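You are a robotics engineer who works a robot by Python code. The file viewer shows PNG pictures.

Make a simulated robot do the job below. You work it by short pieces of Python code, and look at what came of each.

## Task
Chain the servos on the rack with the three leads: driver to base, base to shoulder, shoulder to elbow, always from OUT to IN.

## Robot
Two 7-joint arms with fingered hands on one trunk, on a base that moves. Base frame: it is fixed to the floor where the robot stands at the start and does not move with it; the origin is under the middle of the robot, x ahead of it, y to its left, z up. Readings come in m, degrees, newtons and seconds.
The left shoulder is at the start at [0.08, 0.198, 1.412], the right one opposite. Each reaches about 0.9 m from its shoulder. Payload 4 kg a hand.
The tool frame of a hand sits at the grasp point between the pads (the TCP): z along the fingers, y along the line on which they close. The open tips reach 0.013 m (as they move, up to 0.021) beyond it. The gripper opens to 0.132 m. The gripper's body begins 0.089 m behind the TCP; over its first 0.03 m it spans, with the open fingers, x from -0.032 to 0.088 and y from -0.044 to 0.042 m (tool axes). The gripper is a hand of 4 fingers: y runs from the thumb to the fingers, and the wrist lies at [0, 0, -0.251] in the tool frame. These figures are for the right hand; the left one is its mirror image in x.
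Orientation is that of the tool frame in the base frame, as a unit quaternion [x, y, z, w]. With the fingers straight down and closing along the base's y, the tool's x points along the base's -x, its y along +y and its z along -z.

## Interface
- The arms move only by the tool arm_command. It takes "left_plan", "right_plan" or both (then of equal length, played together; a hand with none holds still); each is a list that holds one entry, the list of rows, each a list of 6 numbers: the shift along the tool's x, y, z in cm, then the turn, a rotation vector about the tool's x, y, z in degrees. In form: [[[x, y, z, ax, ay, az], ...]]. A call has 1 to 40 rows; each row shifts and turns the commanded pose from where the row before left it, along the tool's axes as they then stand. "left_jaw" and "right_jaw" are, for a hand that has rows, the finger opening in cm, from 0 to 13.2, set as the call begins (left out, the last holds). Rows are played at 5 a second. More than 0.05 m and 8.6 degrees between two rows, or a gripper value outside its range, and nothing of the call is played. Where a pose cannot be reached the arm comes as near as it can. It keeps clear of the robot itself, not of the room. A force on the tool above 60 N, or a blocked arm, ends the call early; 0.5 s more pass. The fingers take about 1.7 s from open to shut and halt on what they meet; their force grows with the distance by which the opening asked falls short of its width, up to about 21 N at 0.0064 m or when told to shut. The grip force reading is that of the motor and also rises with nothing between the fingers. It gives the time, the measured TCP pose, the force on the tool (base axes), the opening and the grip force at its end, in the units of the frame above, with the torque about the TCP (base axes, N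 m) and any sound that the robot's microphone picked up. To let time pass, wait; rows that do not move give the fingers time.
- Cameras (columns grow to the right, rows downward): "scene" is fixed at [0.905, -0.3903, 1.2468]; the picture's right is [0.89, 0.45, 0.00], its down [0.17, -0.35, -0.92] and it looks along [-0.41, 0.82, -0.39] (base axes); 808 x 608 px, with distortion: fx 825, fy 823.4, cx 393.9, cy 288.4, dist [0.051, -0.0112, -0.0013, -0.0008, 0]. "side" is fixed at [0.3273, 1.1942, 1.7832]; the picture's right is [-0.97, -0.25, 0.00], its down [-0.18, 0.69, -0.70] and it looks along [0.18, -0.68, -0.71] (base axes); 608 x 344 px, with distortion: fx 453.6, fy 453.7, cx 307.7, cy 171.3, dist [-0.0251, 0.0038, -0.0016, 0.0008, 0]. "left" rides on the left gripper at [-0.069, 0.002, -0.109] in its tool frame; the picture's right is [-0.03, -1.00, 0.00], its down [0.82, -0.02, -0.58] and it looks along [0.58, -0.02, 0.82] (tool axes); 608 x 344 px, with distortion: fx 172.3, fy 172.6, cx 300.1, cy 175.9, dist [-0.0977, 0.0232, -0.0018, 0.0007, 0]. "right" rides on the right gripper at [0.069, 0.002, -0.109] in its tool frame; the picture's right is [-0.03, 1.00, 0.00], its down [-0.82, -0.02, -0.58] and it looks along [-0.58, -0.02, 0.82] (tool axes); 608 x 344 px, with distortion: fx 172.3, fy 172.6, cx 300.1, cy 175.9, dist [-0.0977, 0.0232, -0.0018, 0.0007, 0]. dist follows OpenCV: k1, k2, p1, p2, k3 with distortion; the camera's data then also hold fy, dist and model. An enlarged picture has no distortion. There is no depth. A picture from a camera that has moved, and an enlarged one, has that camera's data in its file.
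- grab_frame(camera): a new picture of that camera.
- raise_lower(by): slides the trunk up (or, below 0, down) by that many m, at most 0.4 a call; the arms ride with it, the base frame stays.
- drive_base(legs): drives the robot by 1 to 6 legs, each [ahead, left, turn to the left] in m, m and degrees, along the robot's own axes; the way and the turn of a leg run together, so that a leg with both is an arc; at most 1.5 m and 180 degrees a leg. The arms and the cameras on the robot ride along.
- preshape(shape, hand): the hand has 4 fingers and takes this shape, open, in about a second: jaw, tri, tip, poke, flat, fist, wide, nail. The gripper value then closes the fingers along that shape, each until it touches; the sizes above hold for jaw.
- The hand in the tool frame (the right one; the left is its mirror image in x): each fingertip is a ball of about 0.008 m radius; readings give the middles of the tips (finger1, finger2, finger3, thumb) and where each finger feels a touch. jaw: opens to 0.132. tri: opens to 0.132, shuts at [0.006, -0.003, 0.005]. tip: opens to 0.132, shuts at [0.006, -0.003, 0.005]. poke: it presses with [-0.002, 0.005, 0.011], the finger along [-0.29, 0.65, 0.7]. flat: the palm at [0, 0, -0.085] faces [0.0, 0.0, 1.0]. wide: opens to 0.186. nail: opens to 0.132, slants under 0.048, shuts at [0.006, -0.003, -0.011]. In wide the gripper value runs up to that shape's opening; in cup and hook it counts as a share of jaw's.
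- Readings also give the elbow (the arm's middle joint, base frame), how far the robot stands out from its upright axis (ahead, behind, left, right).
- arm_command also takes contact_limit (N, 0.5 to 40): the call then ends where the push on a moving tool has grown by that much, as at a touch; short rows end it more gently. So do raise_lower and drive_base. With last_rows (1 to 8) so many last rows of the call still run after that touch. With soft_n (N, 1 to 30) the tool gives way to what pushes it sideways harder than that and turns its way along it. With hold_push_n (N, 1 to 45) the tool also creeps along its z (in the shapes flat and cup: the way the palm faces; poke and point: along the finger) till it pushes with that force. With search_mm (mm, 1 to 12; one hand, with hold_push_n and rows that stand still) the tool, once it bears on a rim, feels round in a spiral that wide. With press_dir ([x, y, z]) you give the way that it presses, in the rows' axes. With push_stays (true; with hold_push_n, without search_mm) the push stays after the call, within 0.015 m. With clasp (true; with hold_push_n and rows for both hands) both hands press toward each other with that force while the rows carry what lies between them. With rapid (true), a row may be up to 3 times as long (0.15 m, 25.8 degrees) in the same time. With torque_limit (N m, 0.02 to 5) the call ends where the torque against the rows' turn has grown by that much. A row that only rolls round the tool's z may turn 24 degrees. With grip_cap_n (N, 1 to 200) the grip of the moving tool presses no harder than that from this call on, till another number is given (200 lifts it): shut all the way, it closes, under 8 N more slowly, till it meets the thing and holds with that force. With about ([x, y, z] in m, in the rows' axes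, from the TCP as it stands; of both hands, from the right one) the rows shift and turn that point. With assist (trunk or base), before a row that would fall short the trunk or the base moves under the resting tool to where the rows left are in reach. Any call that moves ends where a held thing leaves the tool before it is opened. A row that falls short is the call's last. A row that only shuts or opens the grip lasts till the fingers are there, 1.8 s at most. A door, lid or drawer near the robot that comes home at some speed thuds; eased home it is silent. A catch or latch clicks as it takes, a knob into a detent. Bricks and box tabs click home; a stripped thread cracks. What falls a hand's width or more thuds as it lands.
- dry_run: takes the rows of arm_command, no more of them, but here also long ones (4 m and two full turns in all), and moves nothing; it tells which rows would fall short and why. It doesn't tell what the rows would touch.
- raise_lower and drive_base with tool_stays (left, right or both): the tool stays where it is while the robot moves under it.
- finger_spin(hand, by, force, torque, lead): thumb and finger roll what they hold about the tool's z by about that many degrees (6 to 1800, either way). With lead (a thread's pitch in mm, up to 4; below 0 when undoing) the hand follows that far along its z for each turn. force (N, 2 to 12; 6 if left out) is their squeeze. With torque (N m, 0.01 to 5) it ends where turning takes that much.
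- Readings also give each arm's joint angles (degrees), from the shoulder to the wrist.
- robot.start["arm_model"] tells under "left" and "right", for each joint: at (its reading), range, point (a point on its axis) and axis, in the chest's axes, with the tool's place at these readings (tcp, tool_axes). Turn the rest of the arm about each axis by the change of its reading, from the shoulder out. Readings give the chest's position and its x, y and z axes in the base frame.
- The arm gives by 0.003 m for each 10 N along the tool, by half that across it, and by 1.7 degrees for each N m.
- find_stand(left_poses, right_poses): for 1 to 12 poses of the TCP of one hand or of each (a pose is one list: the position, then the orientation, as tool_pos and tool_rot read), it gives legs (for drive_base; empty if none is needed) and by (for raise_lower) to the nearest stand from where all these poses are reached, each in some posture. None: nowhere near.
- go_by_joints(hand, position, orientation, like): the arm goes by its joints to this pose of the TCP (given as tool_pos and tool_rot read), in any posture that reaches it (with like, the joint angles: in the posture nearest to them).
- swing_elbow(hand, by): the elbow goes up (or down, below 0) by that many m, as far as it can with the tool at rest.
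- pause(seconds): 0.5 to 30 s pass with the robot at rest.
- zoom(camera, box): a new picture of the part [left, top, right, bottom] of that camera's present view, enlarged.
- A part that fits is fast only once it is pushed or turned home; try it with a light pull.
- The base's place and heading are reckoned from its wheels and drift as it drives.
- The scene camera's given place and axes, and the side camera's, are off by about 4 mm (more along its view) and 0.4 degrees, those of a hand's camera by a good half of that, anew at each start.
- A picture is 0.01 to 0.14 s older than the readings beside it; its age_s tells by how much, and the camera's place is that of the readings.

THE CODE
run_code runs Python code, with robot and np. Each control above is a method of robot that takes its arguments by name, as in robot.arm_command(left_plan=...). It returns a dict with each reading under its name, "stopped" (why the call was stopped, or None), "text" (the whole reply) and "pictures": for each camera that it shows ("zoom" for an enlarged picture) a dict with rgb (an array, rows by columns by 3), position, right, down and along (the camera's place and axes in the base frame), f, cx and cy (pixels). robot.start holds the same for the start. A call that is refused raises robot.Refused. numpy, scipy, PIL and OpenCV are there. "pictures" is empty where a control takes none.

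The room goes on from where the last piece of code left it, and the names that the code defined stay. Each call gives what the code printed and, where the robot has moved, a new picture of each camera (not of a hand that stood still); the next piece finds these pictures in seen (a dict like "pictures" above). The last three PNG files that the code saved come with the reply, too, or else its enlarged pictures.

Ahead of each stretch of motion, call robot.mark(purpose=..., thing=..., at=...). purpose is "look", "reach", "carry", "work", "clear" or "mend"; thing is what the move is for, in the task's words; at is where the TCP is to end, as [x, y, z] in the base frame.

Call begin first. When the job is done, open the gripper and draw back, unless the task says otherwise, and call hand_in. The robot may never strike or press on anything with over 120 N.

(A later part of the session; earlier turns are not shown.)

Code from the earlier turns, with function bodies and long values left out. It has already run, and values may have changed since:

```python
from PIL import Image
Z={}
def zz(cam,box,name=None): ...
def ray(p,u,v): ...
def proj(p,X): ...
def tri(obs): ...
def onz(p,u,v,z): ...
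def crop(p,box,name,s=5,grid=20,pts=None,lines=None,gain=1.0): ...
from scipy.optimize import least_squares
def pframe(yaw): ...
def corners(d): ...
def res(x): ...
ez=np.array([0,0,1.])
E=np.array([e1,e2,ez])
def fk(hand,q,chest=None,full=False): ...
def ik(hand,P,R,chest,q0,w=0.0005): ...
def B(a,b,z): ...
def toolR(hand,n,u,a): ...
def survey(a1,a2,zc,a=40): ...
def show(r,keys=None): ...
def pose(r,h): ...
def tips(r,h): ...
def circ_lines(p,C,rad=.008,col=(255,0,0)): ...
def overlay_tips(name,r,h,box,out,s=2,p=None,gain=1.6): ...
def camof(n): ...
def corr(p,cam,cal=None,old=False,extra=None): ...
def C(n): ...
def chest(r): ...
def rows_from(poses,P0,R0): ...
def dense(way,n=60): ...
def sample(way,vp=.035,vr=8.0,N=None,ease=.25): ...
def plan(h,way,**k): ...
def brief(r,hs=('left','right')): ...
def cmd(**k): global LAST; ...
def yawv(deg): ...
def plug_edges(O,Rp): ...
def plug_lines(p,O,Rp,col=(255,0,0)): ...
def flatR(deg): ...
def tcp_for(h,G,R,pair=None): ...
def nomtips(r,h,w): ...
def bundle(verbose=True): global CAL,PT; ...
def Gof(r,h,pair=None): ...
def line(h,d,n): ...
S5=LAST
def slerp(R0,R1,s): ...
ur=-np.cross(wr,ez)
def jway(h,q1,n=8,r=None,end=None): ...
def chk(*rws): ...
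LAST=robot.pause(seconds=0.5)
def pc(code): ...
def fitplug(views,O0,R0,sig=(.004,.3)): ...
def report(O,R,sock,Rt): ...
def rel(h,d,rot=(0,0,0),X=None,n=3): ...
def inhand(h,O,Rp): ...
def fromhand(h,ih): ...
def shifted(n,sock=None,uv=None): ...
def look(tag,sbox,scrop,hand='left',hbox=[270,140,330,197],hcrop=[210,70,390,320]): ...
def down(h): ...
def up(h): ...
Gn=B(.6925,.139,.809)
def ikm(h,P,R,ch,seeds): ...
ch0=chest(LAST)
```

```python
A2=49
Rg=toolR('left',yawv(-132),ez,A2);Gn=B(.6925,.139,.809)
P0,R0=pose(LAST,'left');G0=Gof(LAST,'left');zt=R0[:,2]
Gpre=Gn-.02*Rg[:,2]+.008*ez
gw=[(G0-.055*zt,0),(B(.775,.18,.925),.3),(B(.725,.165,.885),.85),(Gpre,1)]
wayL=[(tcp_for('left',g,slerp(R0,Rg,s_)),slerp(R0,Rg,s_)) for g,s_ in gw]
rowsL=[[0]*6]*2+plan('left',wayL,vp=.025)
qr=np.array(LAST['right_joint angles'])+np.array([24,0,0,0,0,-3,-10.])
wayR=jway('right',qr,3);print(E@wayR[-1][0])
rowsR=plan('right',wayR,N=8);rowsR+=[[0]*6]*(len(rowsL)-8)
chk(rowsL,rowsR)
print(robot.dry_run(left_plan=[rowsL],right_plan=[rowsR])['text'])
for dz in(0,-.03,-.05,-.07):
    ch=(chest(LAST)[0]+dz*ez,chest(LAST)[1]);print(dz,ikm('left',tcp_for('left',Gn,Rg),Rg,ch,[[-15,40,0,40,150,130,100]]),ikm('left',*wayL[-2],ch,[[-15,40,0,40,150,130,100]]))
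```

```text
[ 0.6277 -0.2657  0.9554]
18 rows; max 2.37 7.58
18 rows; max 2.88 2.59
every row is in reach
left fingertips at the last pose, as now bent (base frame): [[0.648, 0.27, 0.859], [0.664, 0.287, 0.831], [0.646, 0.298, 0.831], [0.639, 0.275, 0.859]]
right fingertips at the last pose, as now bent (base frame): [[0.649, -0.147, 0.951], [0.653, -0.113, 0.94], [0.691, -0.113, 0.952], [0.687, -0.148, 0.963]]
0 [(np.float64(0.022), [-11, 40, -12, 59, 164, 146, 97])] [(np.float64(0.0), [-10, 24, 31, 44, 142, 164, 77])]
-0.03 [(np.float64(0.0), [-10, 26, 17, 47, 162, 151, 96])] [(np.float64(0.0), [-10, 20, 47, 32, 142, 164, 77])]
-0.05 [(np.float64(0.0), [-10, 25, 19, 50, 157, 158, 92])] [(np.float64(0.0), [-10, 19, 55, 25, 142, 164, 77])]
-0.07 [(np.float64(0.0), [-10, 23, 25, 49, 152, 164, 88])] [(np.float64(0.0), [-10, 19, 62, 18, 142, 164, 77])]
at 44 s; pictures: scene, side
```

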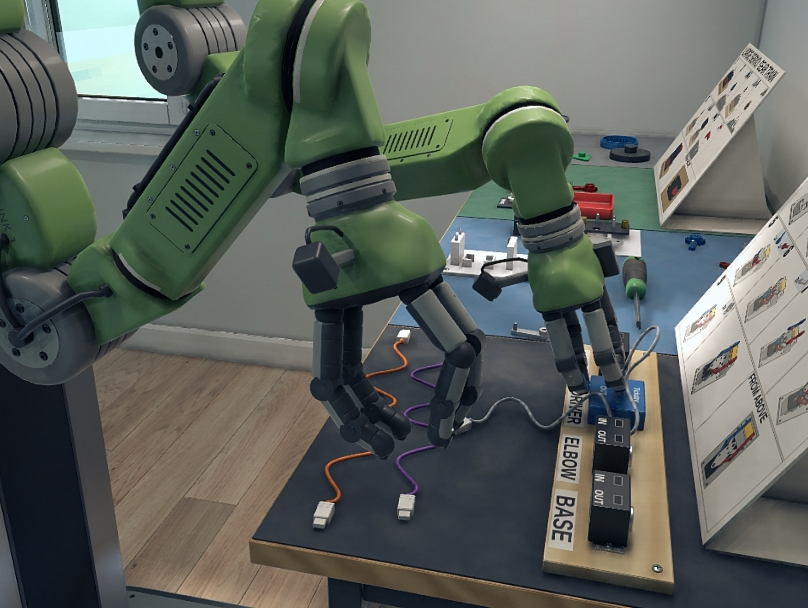

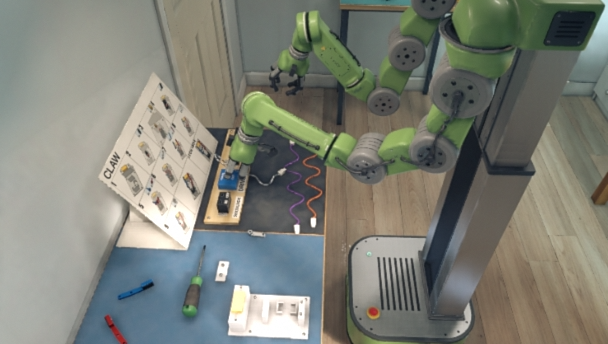

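```python
Gpre=Gn+.04*ez
gw=[(G0-.055*zt,0),(B(.775,.18,.925),.3),(B(.72,.158,.895),.85),(Gpre,1)]
wayL=[(tcp_for('left',g,slerp(R0,Rg,s_)),slerp(R0,Rg,s_)) for g,s_ in gw]
rowsL=plan('left',wayL,vp=.025)
rowsR=plan('right',wayR,N=10);rowsR+=[[0]*6]*(len(rowsL)-10)
d=robot.dry_run(left_plan=[rowsL],right_plan=[rowsR]);print(d['text'])
if 'every row is in reach' in d['text']:
    robot.mark(purpose='clear',thing='grey lead, plug in the driver OUT',at=P0.tolist())
    r=cmd(left_plan=line('left',B(0,0,-.0008),1),left_jaw=2.4)
    robot.mark(purpose='reach',thing='grey lead, plug for the base IN',at=wayL[-1][0].tolist())
    r=cmd(left_plan=rowsL,right_plan=rowsR);S16=LAST
    zz('left',[250,120,350,200],'l16_a');zz('scene',[420,375,555,476],'s16_n');zz('scene',[555,300,690,426],'s16_a')
```

```text
every row is in reach
left fingertips at the last pose, as now bent (base frame): [[0.64, 0.257, 0.878], [0.657, 0.274, 0.85], [0.638, 0.285, 0.85], [0.632, 0.262, 0.878]]
right fingertips at the last pose, as now bent (base frame): [[0.649, -0.147, 0.951], [0.653, -0.113, 0.94], [0.691, -0.113, 0.952], [0.687, -0.147, 0.963]]
t 45.3 stopped: None
left bench [0.8185 0.1899 0.8493] F [-1.4318 -0.0024  0.5   ] T [ 0.0181  0.037  -0.01  ] w 0.0262 grip 0.0 q [-22.5, 6.6, 34.7, 64.9, 139.6, 104.8, 77.1]
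   tips [[-0.0181, 0.0192, 0.0048], [0.0175, 0.0193, 0.0054], [0.0189, -0.0211, 0.006], [-0.0186, -0.0199, 0.0055]]
  > left joints allow a turn about the tool's z of: [250.0, -90.0]
t 49.0 stopped: None
left bench [0.6865 0.1325 0.8665] F [ 0.6701  0.2665 -0.4   ] T [-0.0175  0.0139  0.01  ] w 0.0262 grip 0.0 q [-10.5, 23.1, 23.4, 45.0, 161.0, 151.9, 95.4]
   tips [[-0.0178, 0.0205, 0.0045], [0.0175, 0.0193, 0.0054], [0.0189, -0.0211, 0.006], [-0.0186, -0.0199, 0.0055]]
right bench [ 0.6284 -0.2669  0.9547] F [-0.0624 -0.2934  0.3   ] T [0.0237 0.0154 0.01  ] w 0.024 grip 0.0 q [28.2, 9.5, -3.9, 133.6, 95.2, 159.4, -91.9]
   tips [[0.0183, 0.02, 0.0049], [-0.0177, 0.0198, 0.0049], [-0.0185, -0.0202, 0.0049], [0.0179, -0.0206, 0.0052]]
  > left joints allow a turn about the tool's z of: [260.0, -80.0]
  > right joints allow a turn about the tool's z of: [260.0, -110.0]
at 49 s; pictures: scene, right, left, side, 112_zoom.png, 113_zoom.png, 114_zoom.png
```

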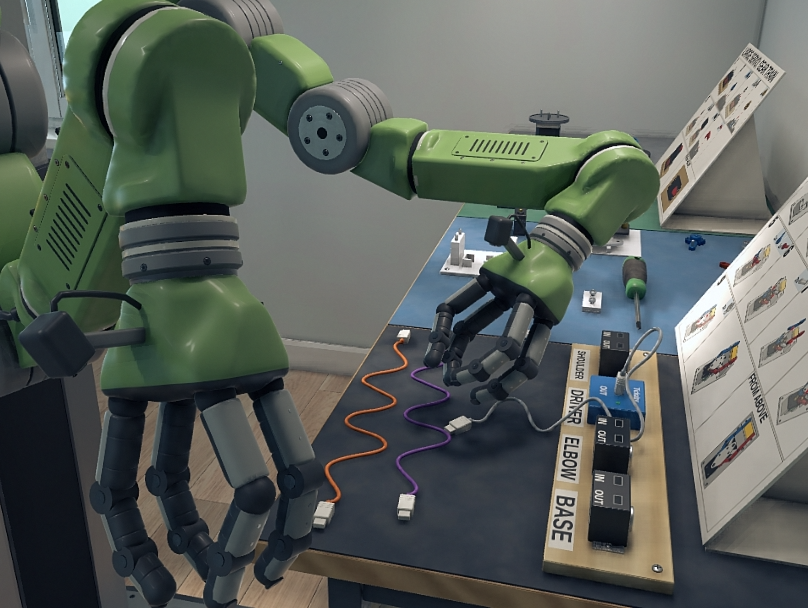

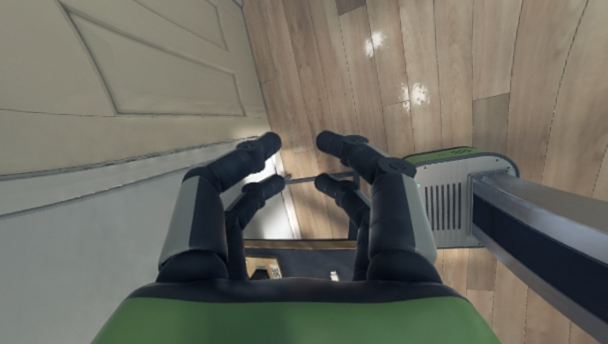

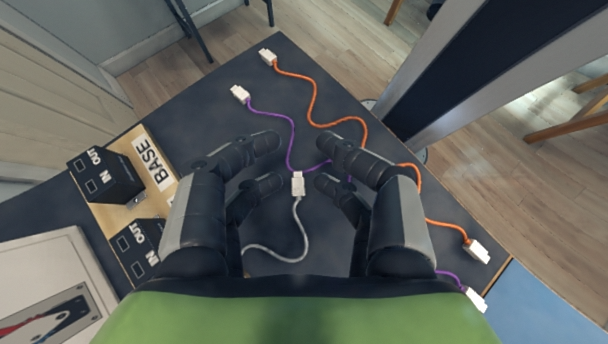

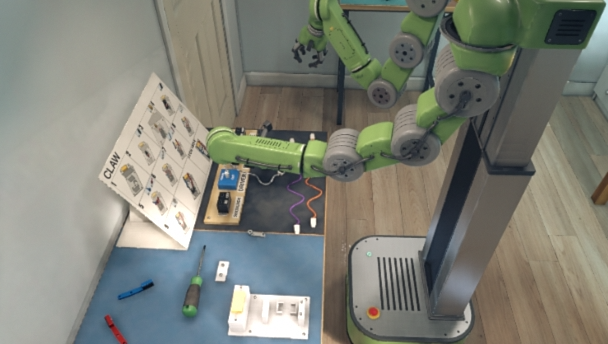

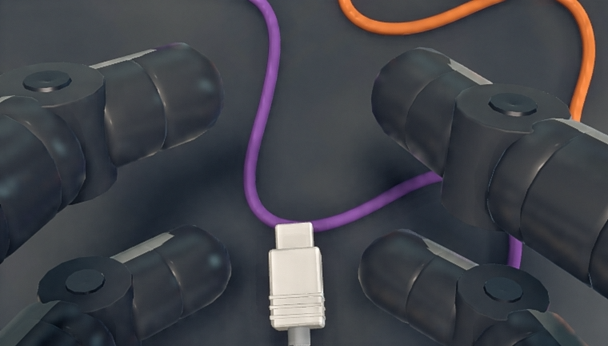

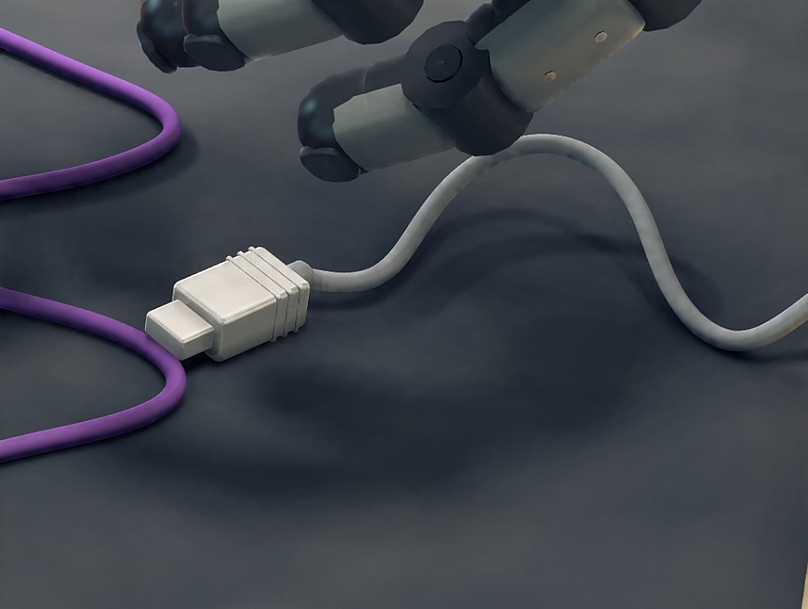

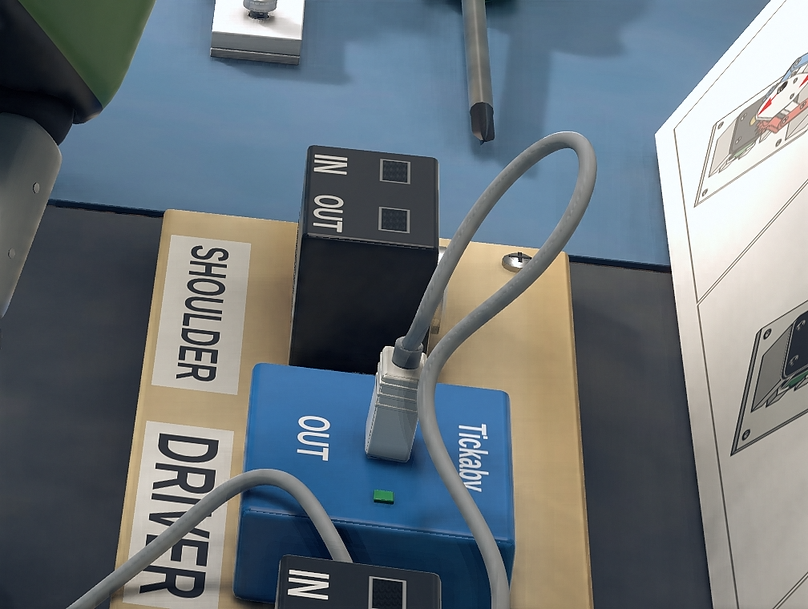

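```python
O,Rp=fitplug([(C('s16_n'),[('t++',181,345),('t+-',181,361),('t-+',145,313),('f++',220,324),('f+-',218,362),('f-+',174,283),('r++',310,283),('r+-',305,326),('r-+',262,246)]),
 (C('l16_a'),[('t++',275,224),('t-+',312,222),('f++',268,249),('f-+',321,247),('r++',272,327),('r-+',326,325)])],B(.682,.128,.805),flatR(-132))
print(E@O,(E@Rp),np.degrees(np.arctan2(*(E@Rp[:,0])[[1,0]])))
print('G in plug frame',Rp.T@(Gof(LAST,'left')-O)*1000, 'closing axis in plug frame',Rp.T@pose(LAST,'left')[1][:,1])
```

```text
res [ 3.  -1.9  0.3  2.4  1.6 -0.7  4.4 -0.1  0.8  2.8 -0.1 -0.1  3.4  2.2  2.4 -0.2  0.7 -0.8  3.9 -2.8  3.9 -3.3  4.3 -2.4  2.  -3.8  3.1 -2.5  1.1
 -3.4]
[0.6835 0.1305 0.8045] [[-0.6213  0.7779  0.0941]
 [-0.7836 -0.6165 -0.0766]
 [-0.0016 -0.1213  0.9926]] -128.40834393047479
G in plug frame [-11.683   -3.7991  45.0776] closing axis in plug frame [0.0632 0.9907 0.1204]
at 49 s; pictures: none, as the robot has not moved
```

```python
def fitflat(views,O0,yaw0,z=.8052):
    nv=len(views)
    def un(x): return B(O0[0]+x[0],O0[1]+x[1],z+x[2]),flatR(yaw0+np.degrees(x[3])),x[4:].reshape(nv,3)
    def f(x):
        O,R,S=un(x);r=[]
        for (p,pts),s_ in zip(views,S):
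            for c,u,v in pts: r+=list(proj(p,O+s_+R@pc(c))[0]-[u,v])
        return np.r_[r,x[2]/.0005,S.ravel()/.0007]
    s=least_squares(f,np.zeros(4+3*nv),x_scale=1e-3);O,R,S=un(s.x)
    print('rms',np.sqrt(np.mean(s.fun**2)).round(2),'O',E@O,'yaw',round(yaw0+np.degrees(s.x[3]),1),'shifts mm',np.round(S@E.T*1000,1).tolist())
    return O,R,S
O,Rp,Sh=fitflat([(C('s16_n'),[('t++',181,345),('t+-',181,361),('t-+',145,313),('f++',220,324),('f+-',218,362),('f-+',174,283),('r++',310,283),('r+-',305,326),('r-+',262,246)]),
 (C('l16_a'),[('t++',275,224),('t-+',312,222),('f++',268,249),('f-+',321,247),('r++',272,327),('r-+',326,325)])],(.682,.128),-132)
print('G in plug frame (hand camera)',Rp.T@(Gof(LAST,'left')-O-Sh[1])*1000, 'closing axis',Rp.T@pose(LAST,'left')[1][:,1])
```

```text
rms 1.82 O [0.6841 0.1302 0.8049] yaw -128.9 shifts mm [[-0.8, -0.2, -0.4], [0.8, 0.2, -0.1]]
G in plug frame (hand camera) [-10.8096   0.4357  44.8548] closing axis [ 0.0541  0.9985 -0.0008]
at 49 s; pictures: none, as the robot has not moved
```

```python
Gt=O+Sh[1]*.5+Rp@np.array([-.0145,0,0]);Gt[2]=.8085
robot.mark(purpose='reach',thing='grey lead, plug for the base IN',at=tcp_for('left',Gt,Rg).tolist())
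G0=Gof(LAST,'left');dxy=Gt-G0;dxy[2]=0
LAST=robot.raise_lower(by=-.031);brief(LAST,['left']);print(E@Gof(LAST,'left'))
rows=rel('left',dxy-.003*ez,B(0,0,3),Gof(LAST,'left'),2)+line('left',B(0,0,-.011),6)
d=robot.dry_run(left_plan=[rows]);print(d['text'])
if 'every row is in reach' in d['text']:
    r=cmd(left_plan=rows,contact_limit=3);print(E@Gof(LAST,'left'),E@Gt)
    zz('left',[260,150,340,215],'l17_a');zz('scene',[420,375,555,476],'s17_n')
```

```text
t 50.0 stopped: None
left bench [0.6854 0.1324 0.836 ] F [ 0.6077 -0.0269 -0.2   ] T [0.   0.   0.02] w 0.0262 grip 0.0 q [-10.5, 21.7, 26.7, 42.6, 161.7, 150.8, 95.9]
   tips [[-0.0178, 0.0205, 0.0045], [0.0175, 0.0193, 0.0054], [0.0189, -0.0211, 0.006], [-0.0186, -0.0199, 0.0055]]
[0.6909 0.1385 0.8192]
every row is in reach
left fingertips at the last pose, as now bent (base frame): [[0.656, 0.254, 0.831], [0.666, 0.275, 0.804], [0.63, 0.293, 0.804], [0.62, 0.271, 0.832]]
t 52.0 stopped: stopped in row 7 (left hand): the force on the tool changed by as much as was asked; the commanded pose now lies on the row's line, as far along as the tool got
left bench [0.6893 0.1355 0.8268] F [-0.8241 -0.0293  0.3   ] T [-0.0216 -0.0056  0.01  ] w 0.0258 grip 0.1 q [-9.6, 23.6, 18.0, 51.0, 163.4, 150.4, 99.0]
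   tips [[-0.0178, 0.0205, 0.0045], [0.0175, 0.0193, 0.0054], [0.0184, -0.0197, 0.0053], [-0.0186, -0.0199, 0.0055]]
  > left joints allow a turn about the tool's z of: [270.0, -70.0]
  > stopped in row 7 (left hand): the force on the tool changed by as much as was asked; the commanded pose now lies on the row's line, as far along as the tool got
[0.6945 0.1418 0.8099] [0.6936 0.1416 0.8085]
at 52 s; pictures: scene, right, left, side, 119_zoom.png, 120_zoom.png
```

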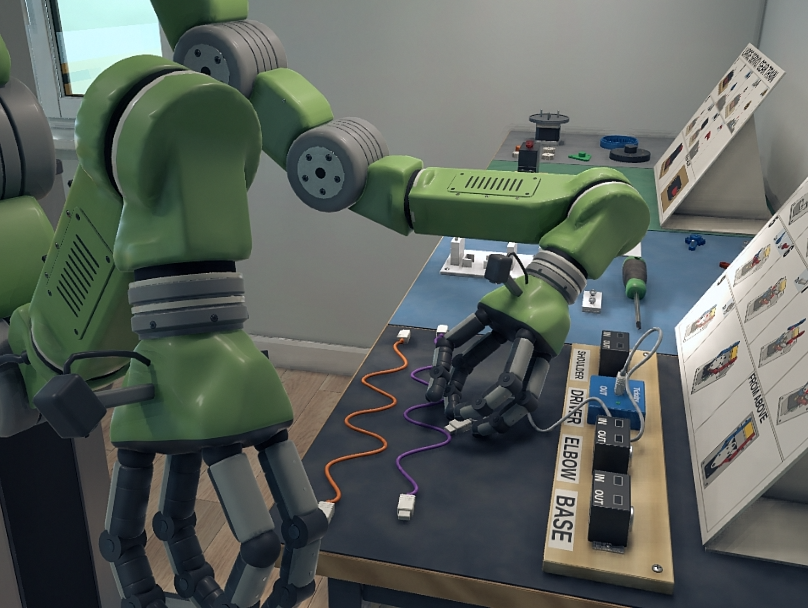

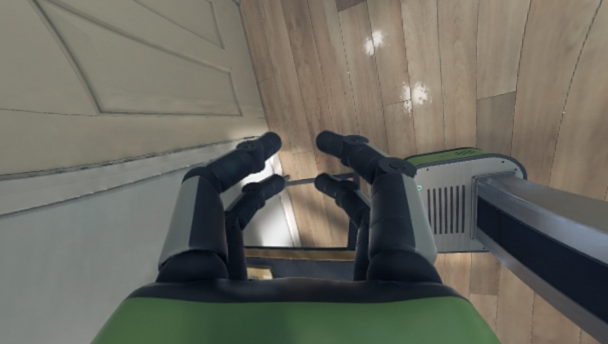

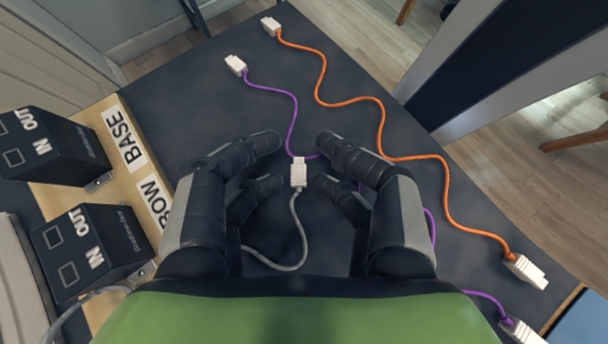

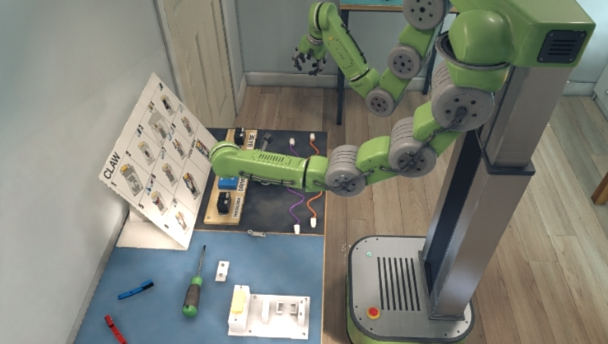

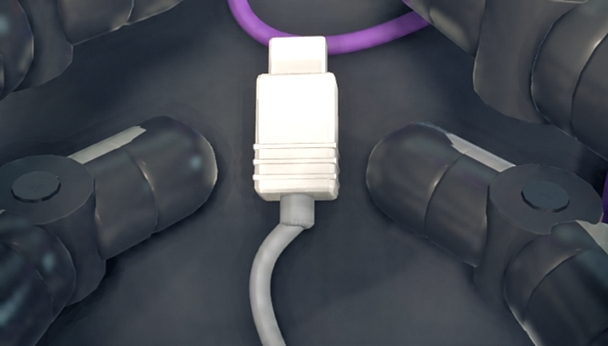

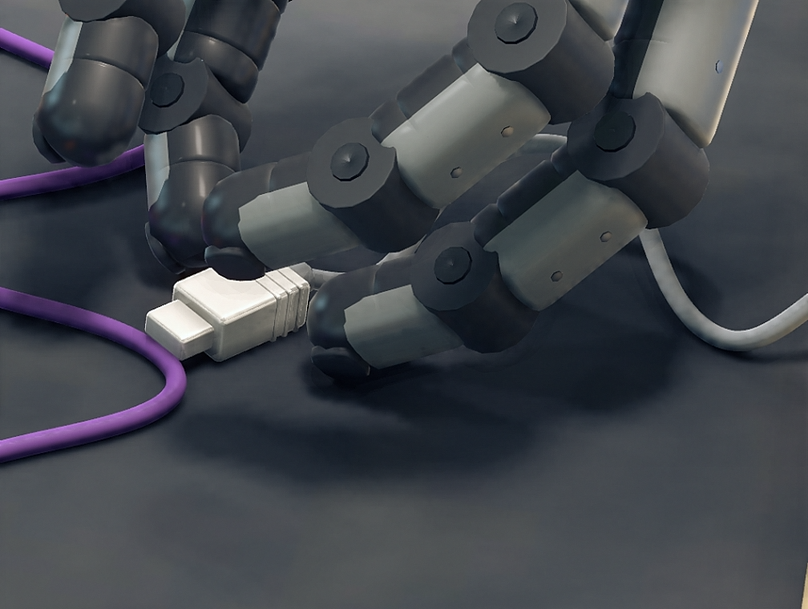

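```python
r=cmd(left_plan=line('left',Rp[:,0]*.001-Rp[:,1]*.0005-.0013*ez,1)+[[0]*6]*4,left_jaw=0)
print(E@Gof(LAST,'left'))
zz('left',[260,150,340,215],'l18_a');zz('scene',[420,375,555,476],'s18_n');
```

```text
t 53.5 stopped: None
left bench [0.6877 0.1357 0.8268] F [ 0.6516 -1.2631  2.9   ] T [-0.0377 -0.0329 -0.02  ] w 0.0012 grip 12.4 q [-9.7, 23.3, 18.1, 51.3, 163.5, 150.4, 99.1]
   tips [[-0.0174, 0.0084, 0.0061], [0.0179, 0.0139, 0.0065], [0.0179, -0.0151, 0.0054], [-0.0196, -0.0054, 0.0043]]
  > left_mean force: [0.37, -0.25, 2.36]
  > left_touch: [-, [0.023, 0.012, 0.0135], -, -]
  > right_mean force: [0.14, 0.05, 0.04]
  > left joints allow a turn about the tool's z of: [270.0, -70.0]
[0.6929 0.1419 0.81  ]
at 53 s; pictures: scene, left, side, 123_zoom.png, 124_zoom.png
```

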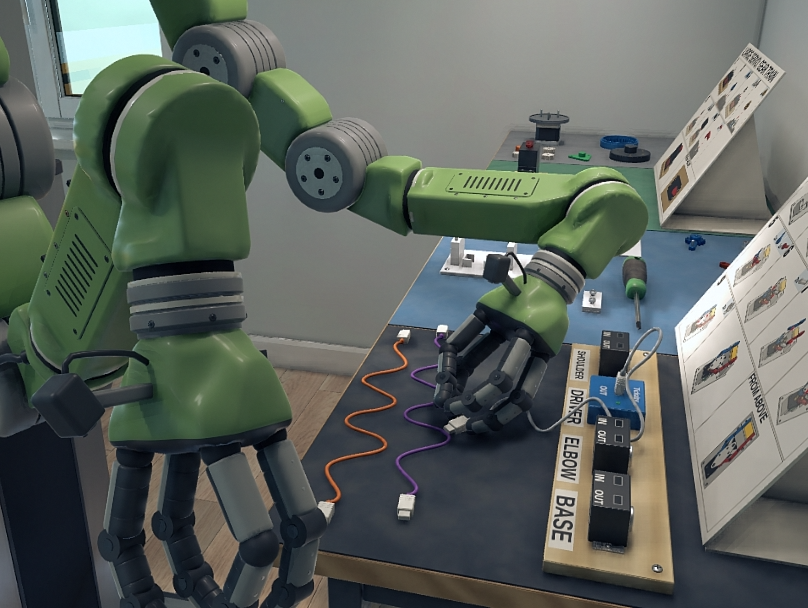

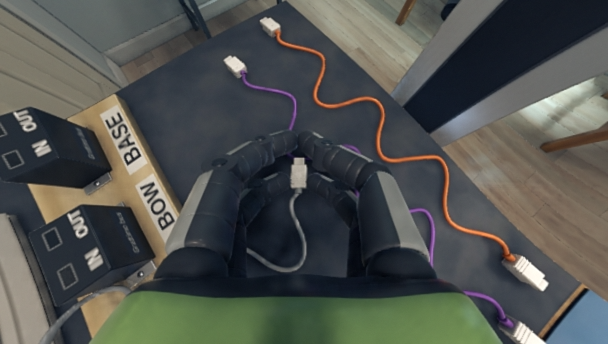

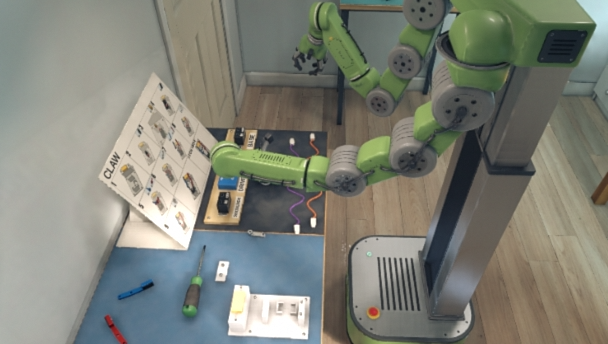

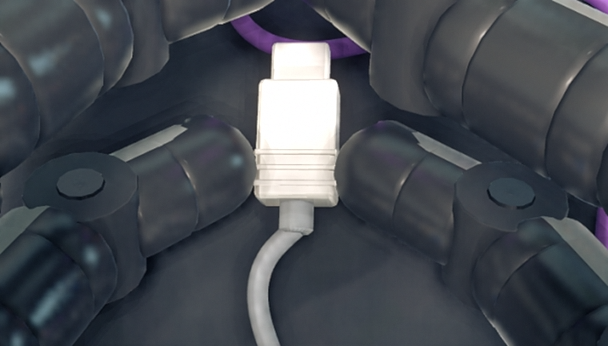

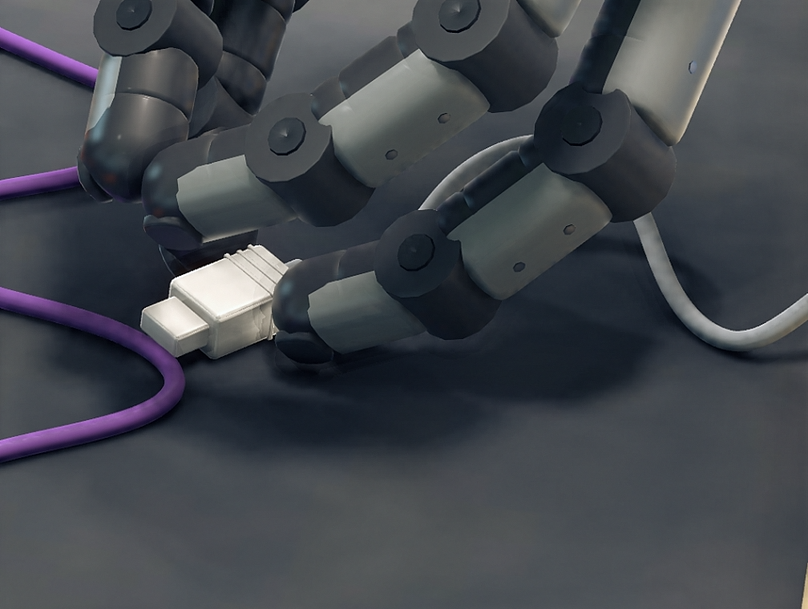

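```python
LAST=robot.pause(seconds=0.6);brief(LAST,['left'])
zz('left',[260,150,340,215],'l18_a');zz('scene',[420,375,555,476],'s18_n');
```

```text
t 54.1 stopped: None
left bench [0.6874 0.1356 0.8263] F [-0.0331 -1.1175  1.5   ] T [ 0.0139  0.0175 -0.01  ] w 0.0033 grip 21.1 q [-9.7, 23.3, 18.1, 51.2, 163.4, 150.4, 99.1]
   tips [[-0.0184, 0.007, 0.003], [0.0182, 0.0111, 0.0037], [0.0182, -0.0115, 0.0032], [-0.0188, -0.0036, 0.0042]]
  > left_mean force: [-0.03, 0.08, 1.59]
  > left_touch: [-, [0.0191, 0.0058, 0.0048], [0.0185, -0.0068, 0.0053], -]
  > right_mean force: [0.02, 0.06, 0.12]
at 54 s; pictures: scene, side, 127_zoom.png, 128_zoom.png
```

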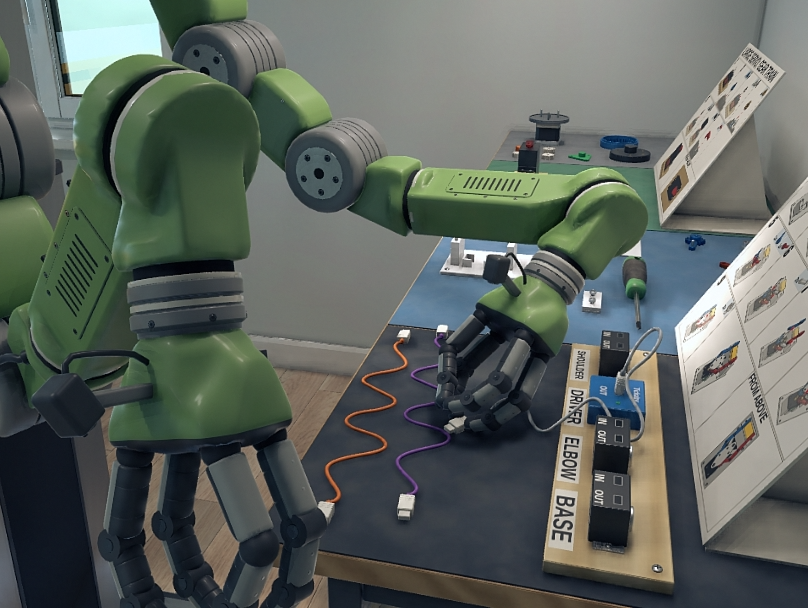

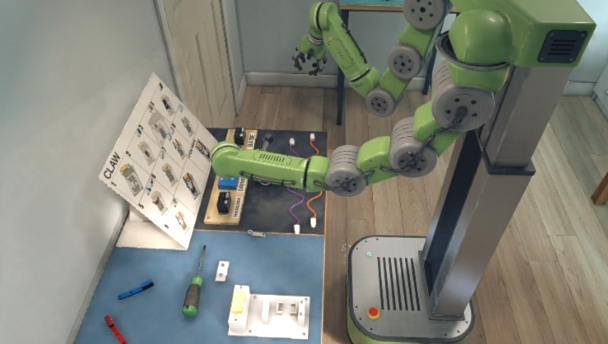

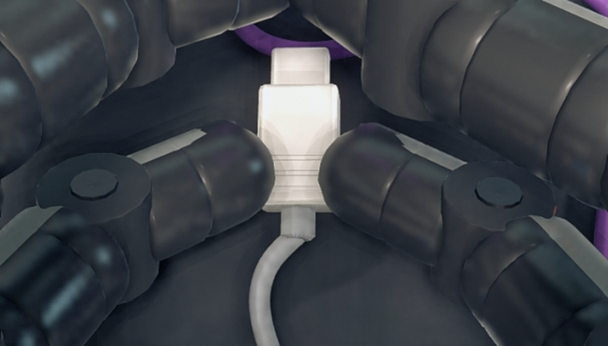

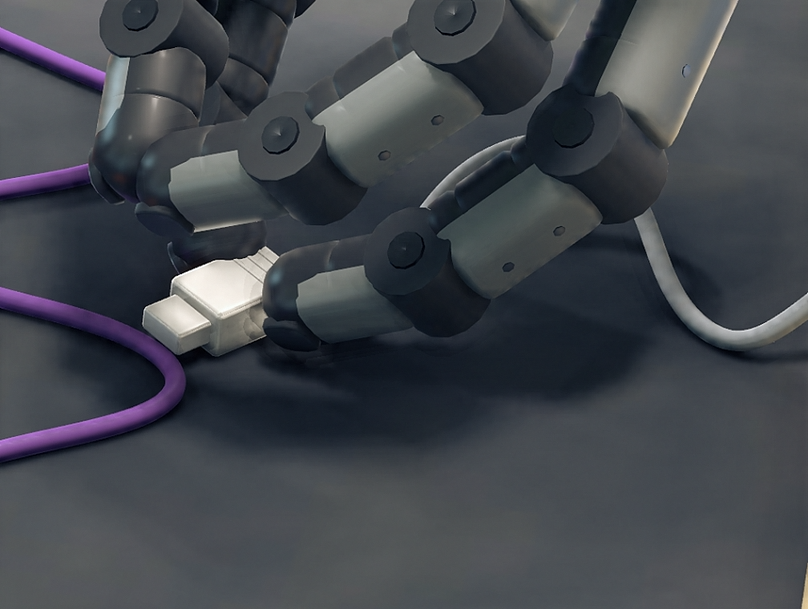

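```python
P0,R0=pose(LAST,'left');G0=Gof(LAST,'left')
Ri=toolR('left',-ez,ur,A2)
Gh=PT['ba_in']+.005*ur+(.014+.007+.013)*ez
gw=[(G0+.03*ez,0),(B(.725,.12,.915),.25),(B(.785,.065,.96),.65),(B(.83,.022,.925),1),(Gh,1)]
wayL=[(tcp_for('left',g,slerp(R0,Ri,s_)),slerp(R0,Ri,s_)) for g,s_ in gw]
rowsL=plan('left',wayL,vp=.022,vr=7);chk(rowsL)
d=robot.dry_run(left_plan=[rowsL]);print(d['text'])
if 'every row is in reach' in d['text']:
    robot.mark(purpose='carry',thing='grey lead, plug for the base IN',at=wayL[-1][0].tolist())
    r=cmd(left_plan=rowsL);S19=LAST
    zz('left',[270,140,330,197],'l19_a');zz('scene',[550,420,685,521],'s19_a');
```

```text
20 rows; max 2.17 6.91
every row is in reach
left fingertips at the last pose, as now bent (base frame): [[0.786, 0.18, 0.859], [0.813, 0.18, 0.882], [0.809, 0.203, 0.882], [0.783, 0.189, 0.858]]
t 58.4 stopped: None
left bench [0.8172 0.0201 0.8741] F [-0.6493 -0.1687  0.2   ] T [ 0.0196 -0.0042 -0.01  ] w 0.0001 grip 20.7 q [-44.8, 15.7, 28.6, 61.7, 125.2, 90.4, 106.9]
   tips [[-0.0179, 0.0052, 0.0059], [0.0185, 0.0039, 0.0045], [0.0177, -0.0048, 0.0032], [-0.0188, -0.0042, 0.0048]]
  > left joints allow a turn about the tool's z of: [290.0, -60.0]
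at 58 s; pictures: scene, left, side, 132_zoom.png, 133_zoom.png
```

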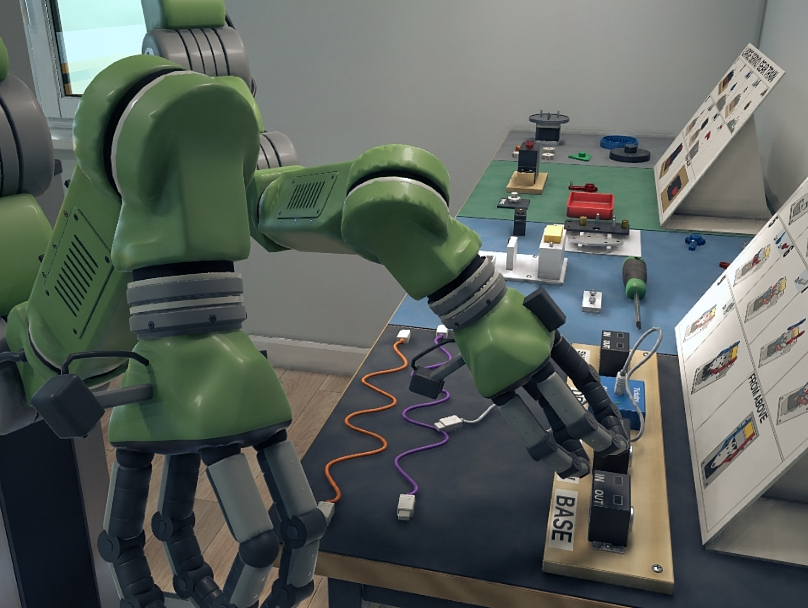

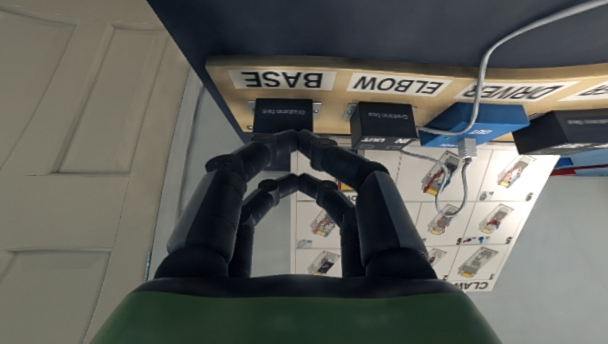

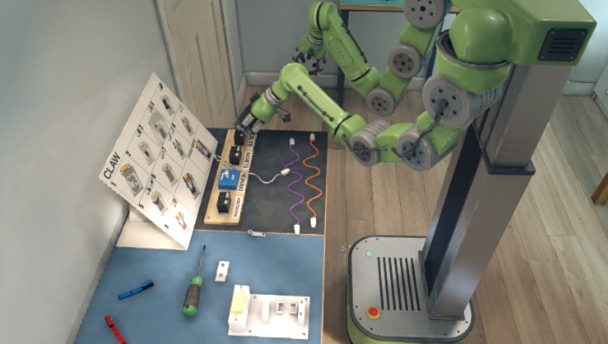

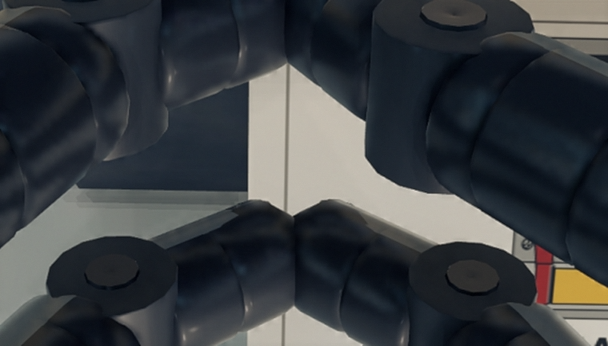

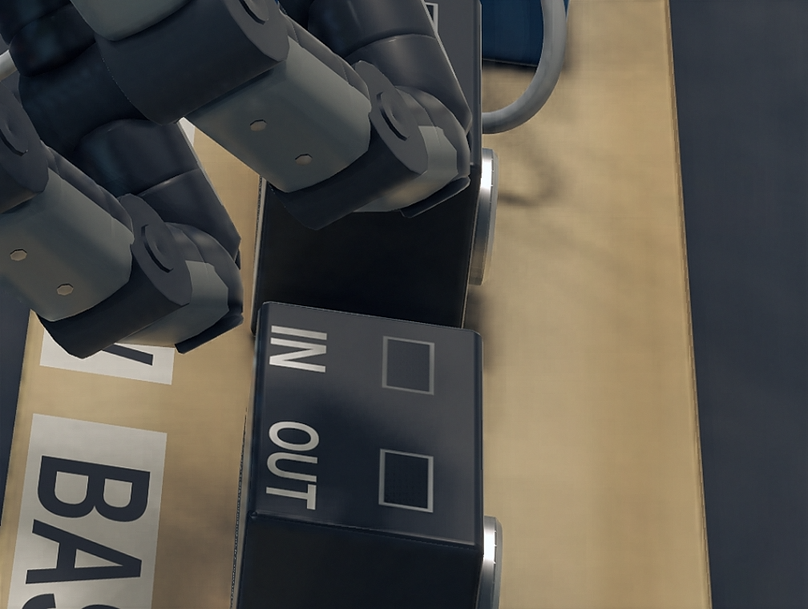

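```python
zz('scene',[400,370,535,471],'s19_n');zz('side',[235,145,337,203],'d19_n');
crop('s19_n',[190,250,400,390],'a.png',4,gain=1.3);crop('d19_n',[250,120,350,200],'b.png',8,grid=10)
Image.fromarray(Z['s19_n']['rgb']).save('c.png')
```

```text
at 58 s; pictures: a.png, b.png, c.png
```

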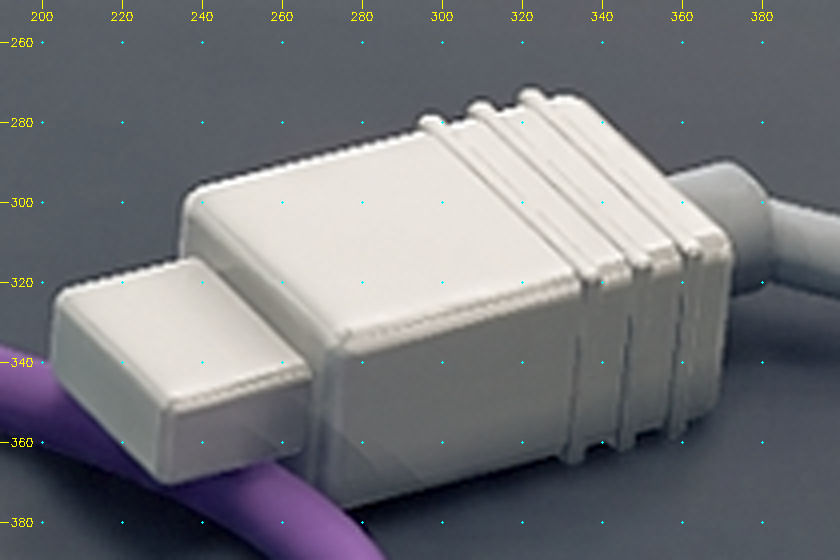

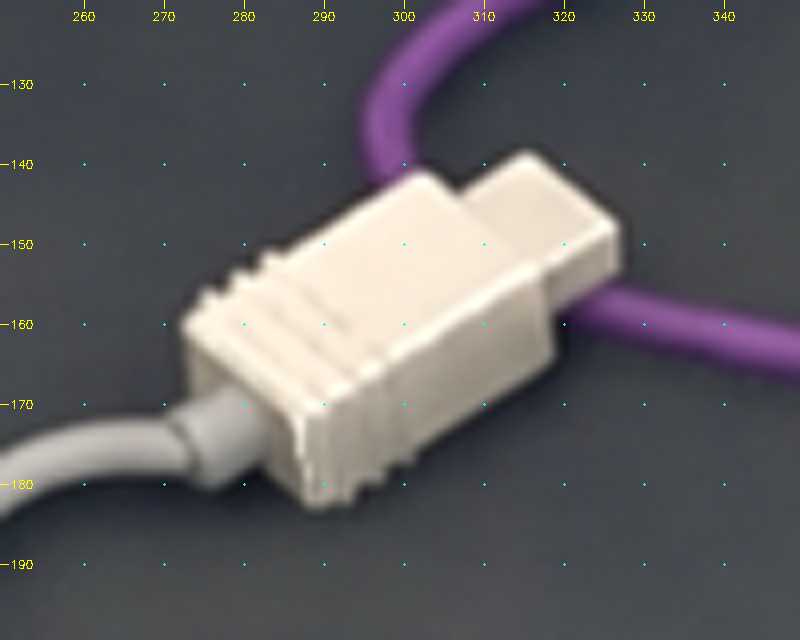

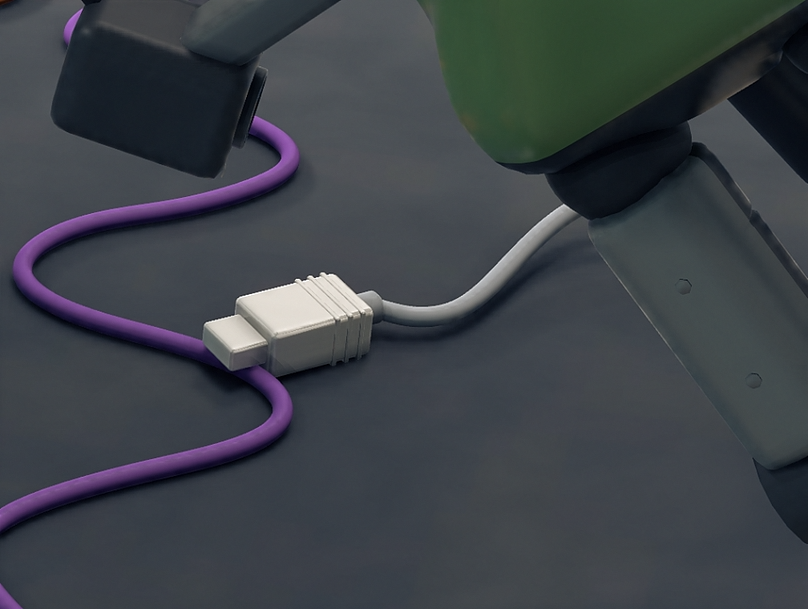

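```python
Vs=[(C('s19_n'),[('t++',232,351),('t+-',230,373),('t-+',203,322),('t--',202,342),('f++',275,336),('f+-',273,378),('f-+',236,297),('r++',373,310),('r+-',369,353),('r-+',332,271)]),
    (C('d19_n'),[('t++',315.5,138),('t-+',327,148),('f++',302,140.5),('f-+',317,153),('f--',319,164),('r++',272,160),('r-+',287,171),('r--',288.5,183.5)])]
O,Rp=fitplug(Vs,B(.675,.128,.805),flatR(-140));print(E@O,E@Rp,np.degrees(np.arctan2(*(E@Rp[:,0])[[1,0]])))
Og,Rpg=O,Rp
# wrist underside in the first pick
P,R=pose(S5,'left');Wc=P-.251*R[:,2];ps=corr(S5['pictures']['scene'],'scene') if 'scene' in S5['pictures'] else corr(robot.start['pictures']['scene'],'scene')
print(E@Wc,proj(ps,Wc),proj(ps,Wc-.05*ez))
def nailR(h,n,u,cam):  # upright on the plug; cam=+1: camera on the nose side, -1: on the cord side
    z=-u;c=cam*n;x=c if h=='right' else -c;return np.stack([x,np.cross(z,x),z],1)
ch=chest(LAST)
seeds=lambda s:[[-20,10,30,60,110,130,s],[-40,-20,60,30,70,60,s]]
for cam,s_ in((-1,-90),(1,90)):
    R=nailR('left',yawv(-140),ez,cam);print('pick',cam,ikm('left',B(.69,.14,.80),R,ch,seeds(s_)))
    for k in('ba_in','el_in','sh_in'):
        R=nailR('left',-ez,ur,cam);print(' ',k,ikm('left',PT[k]+B(0,0,.032),R,ch,seeds(s_)))
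```

```text
res [ 0.9  0.2  0.7 -0.3 -0.6 -0.4 -1.8  0.9  0.7 -0.2 -2.   1.2 -1.7 -0.6  2.3 -0.4  1.2 -0.4  1.2 -0.  -0.3 -0.2  0.1 -0.8  0.  -0.4  0.9 -0.3  0.6
  0.5 -0.2 -0.5  0.7  1.3  0.9  0.6]
[0.673  0.1288 0.807 ] [[-0.7225  0.6879  0.0694]
 [-0.6897 -0.724  -0.0047]
 [ 0.047  -0.0513  0.9976]] -136.32984943903202
[0.6923 0.2468 0.9079] [[483.4185 290.6584]] [[481.4819 332.6341]]
pick -1 [(np.float64(0.0), [-30, 7, 29, 72, 128, 138, -72]), (np.float64(0.0), [-30, 3, 39, 64, 131, 134, -70])]
  ba_in [(np.float64(0.0), [-51, 16, 14, 47, 63, 60, 1]), (np.float64(0.0), [-51, 13, 22, 40, 62, 60, 3])]
  el_in [(np.float64(0.0), [-42, -1, 20, 62, 68, 49, 0]), (np.float64(0.0), [-42, -6, 33, 51, 65, 49, 4])]
  sh_in [(np.float64(0.0), [-13, -17, 20, 81, 61, 16, 22]), (np.float64(0.0), [-13, -26, 41, 65, 46, 19, 35])]
pick 1 [(np.float64(0.0), [-30, 7, 29, 72, 128, 138, 108]), (np.float64(0.0), [-30, 3, 38, 64, 131, 134, 110])]
  ba_in [(np.float64(0.045), [-51, 27, -12, 67, 70, 59, 172]), (np.float64(0.045), [-51, 27, -12, 67, 70, 59, 172])]
  el_in [(np.float64(0.023), [-42, 14, -12, 84, 74, 48, 172]), (np.float64(0.023), [-42, 14, -12, 84, 74, 48, 172])]
  sh_in [(np.float64(0.042), [-13, -1, -12, 102, 91, 14, 172]), (np.float64(0.042), [-13, -1, -12, 102, 91, 14, 172])]
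at 58 s; pictures: none, as the robot has not moved
```

```python
def Gn_of(r,h,pair=None):
    P,R=pose(r,h);xh=pair if pair is not None else (.018 if h=='left' else -.018)
    return P+R@np.array([xh,0,-.0115])
def tcpn(h,G,R,pair=None):
    xh=pair if pair is not None else (.018 if h=='left' else -.018)
    return G-R@np.array([xh,0,-.0115])
Rg=nailR('left',yawv(-136.5),ez,-1)
Gt=Og+Rpg[:,0]*-.0135;Gt[2]=.810
Pg=tcpn('left',Gt,Rg);P0,R0=pose(LAST,'left')
wayL=[(B(.785,.04,.905),slerp(R0,Rg,.15)),(B(.725,.115,.905),slerp(R0,Rg,.65)),(Pg+.055*ez,slerp(R0,Rg,.95)),(Pg+.018*ez,Rg)]
rowsL=plan('left',wayL,vp=.025,vr=8.2);chk(rowsL)
d=robot.dry_run(left_plan=[rowsL]);print(d['text'])
if 'every row is in reach' in d['text']:
    robot.mark(purpose='mend',thing='grey lead, slipped plug for the base IN',at=Pg.tolist())
    LAST=robot.preshape(shape='nail',hand='left')
    r=cmd(left_plan=rowsL,left_jaw=2.3);S20=LAST
    zz('left',[240,120,360,200],'l20_a');zz('scene',[400,350,535,451],'s20_n');
```

```text
20 rows; max 2.03 7.93
every row is in reach
left fingertips at the last pose, as now bent (base frame): [[0.655, 0.307, 0.81], [0.635, 0.277, 0.812], [0.643, 0.272, 0.812], [0.663, 0.303, 0.811]]
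t 64.0 stopped: None
left bench [0.6942 0.1497 0.8161] F [ 0.7409 -0.362  -0.5   ] T [0.   0.   0.03] w 0.0224 grip 0.2 q [-29.0, -6.5, 63.0, 44.9, 135.2, 126.7, -62.6]
   tips [[-0.0185, 0.0193, -0.0108], [0.0178, 0.0184, -0.011], [0.0174, -0.0198, -0.0106], [-0.019, -0.0198, -0.01]]
  > left joints allow a turn about the tool's z of: [120.0, -250.0]
at 64 s; pictures: scene, left, side, 140_zoom.png, 141_zoom.png
```

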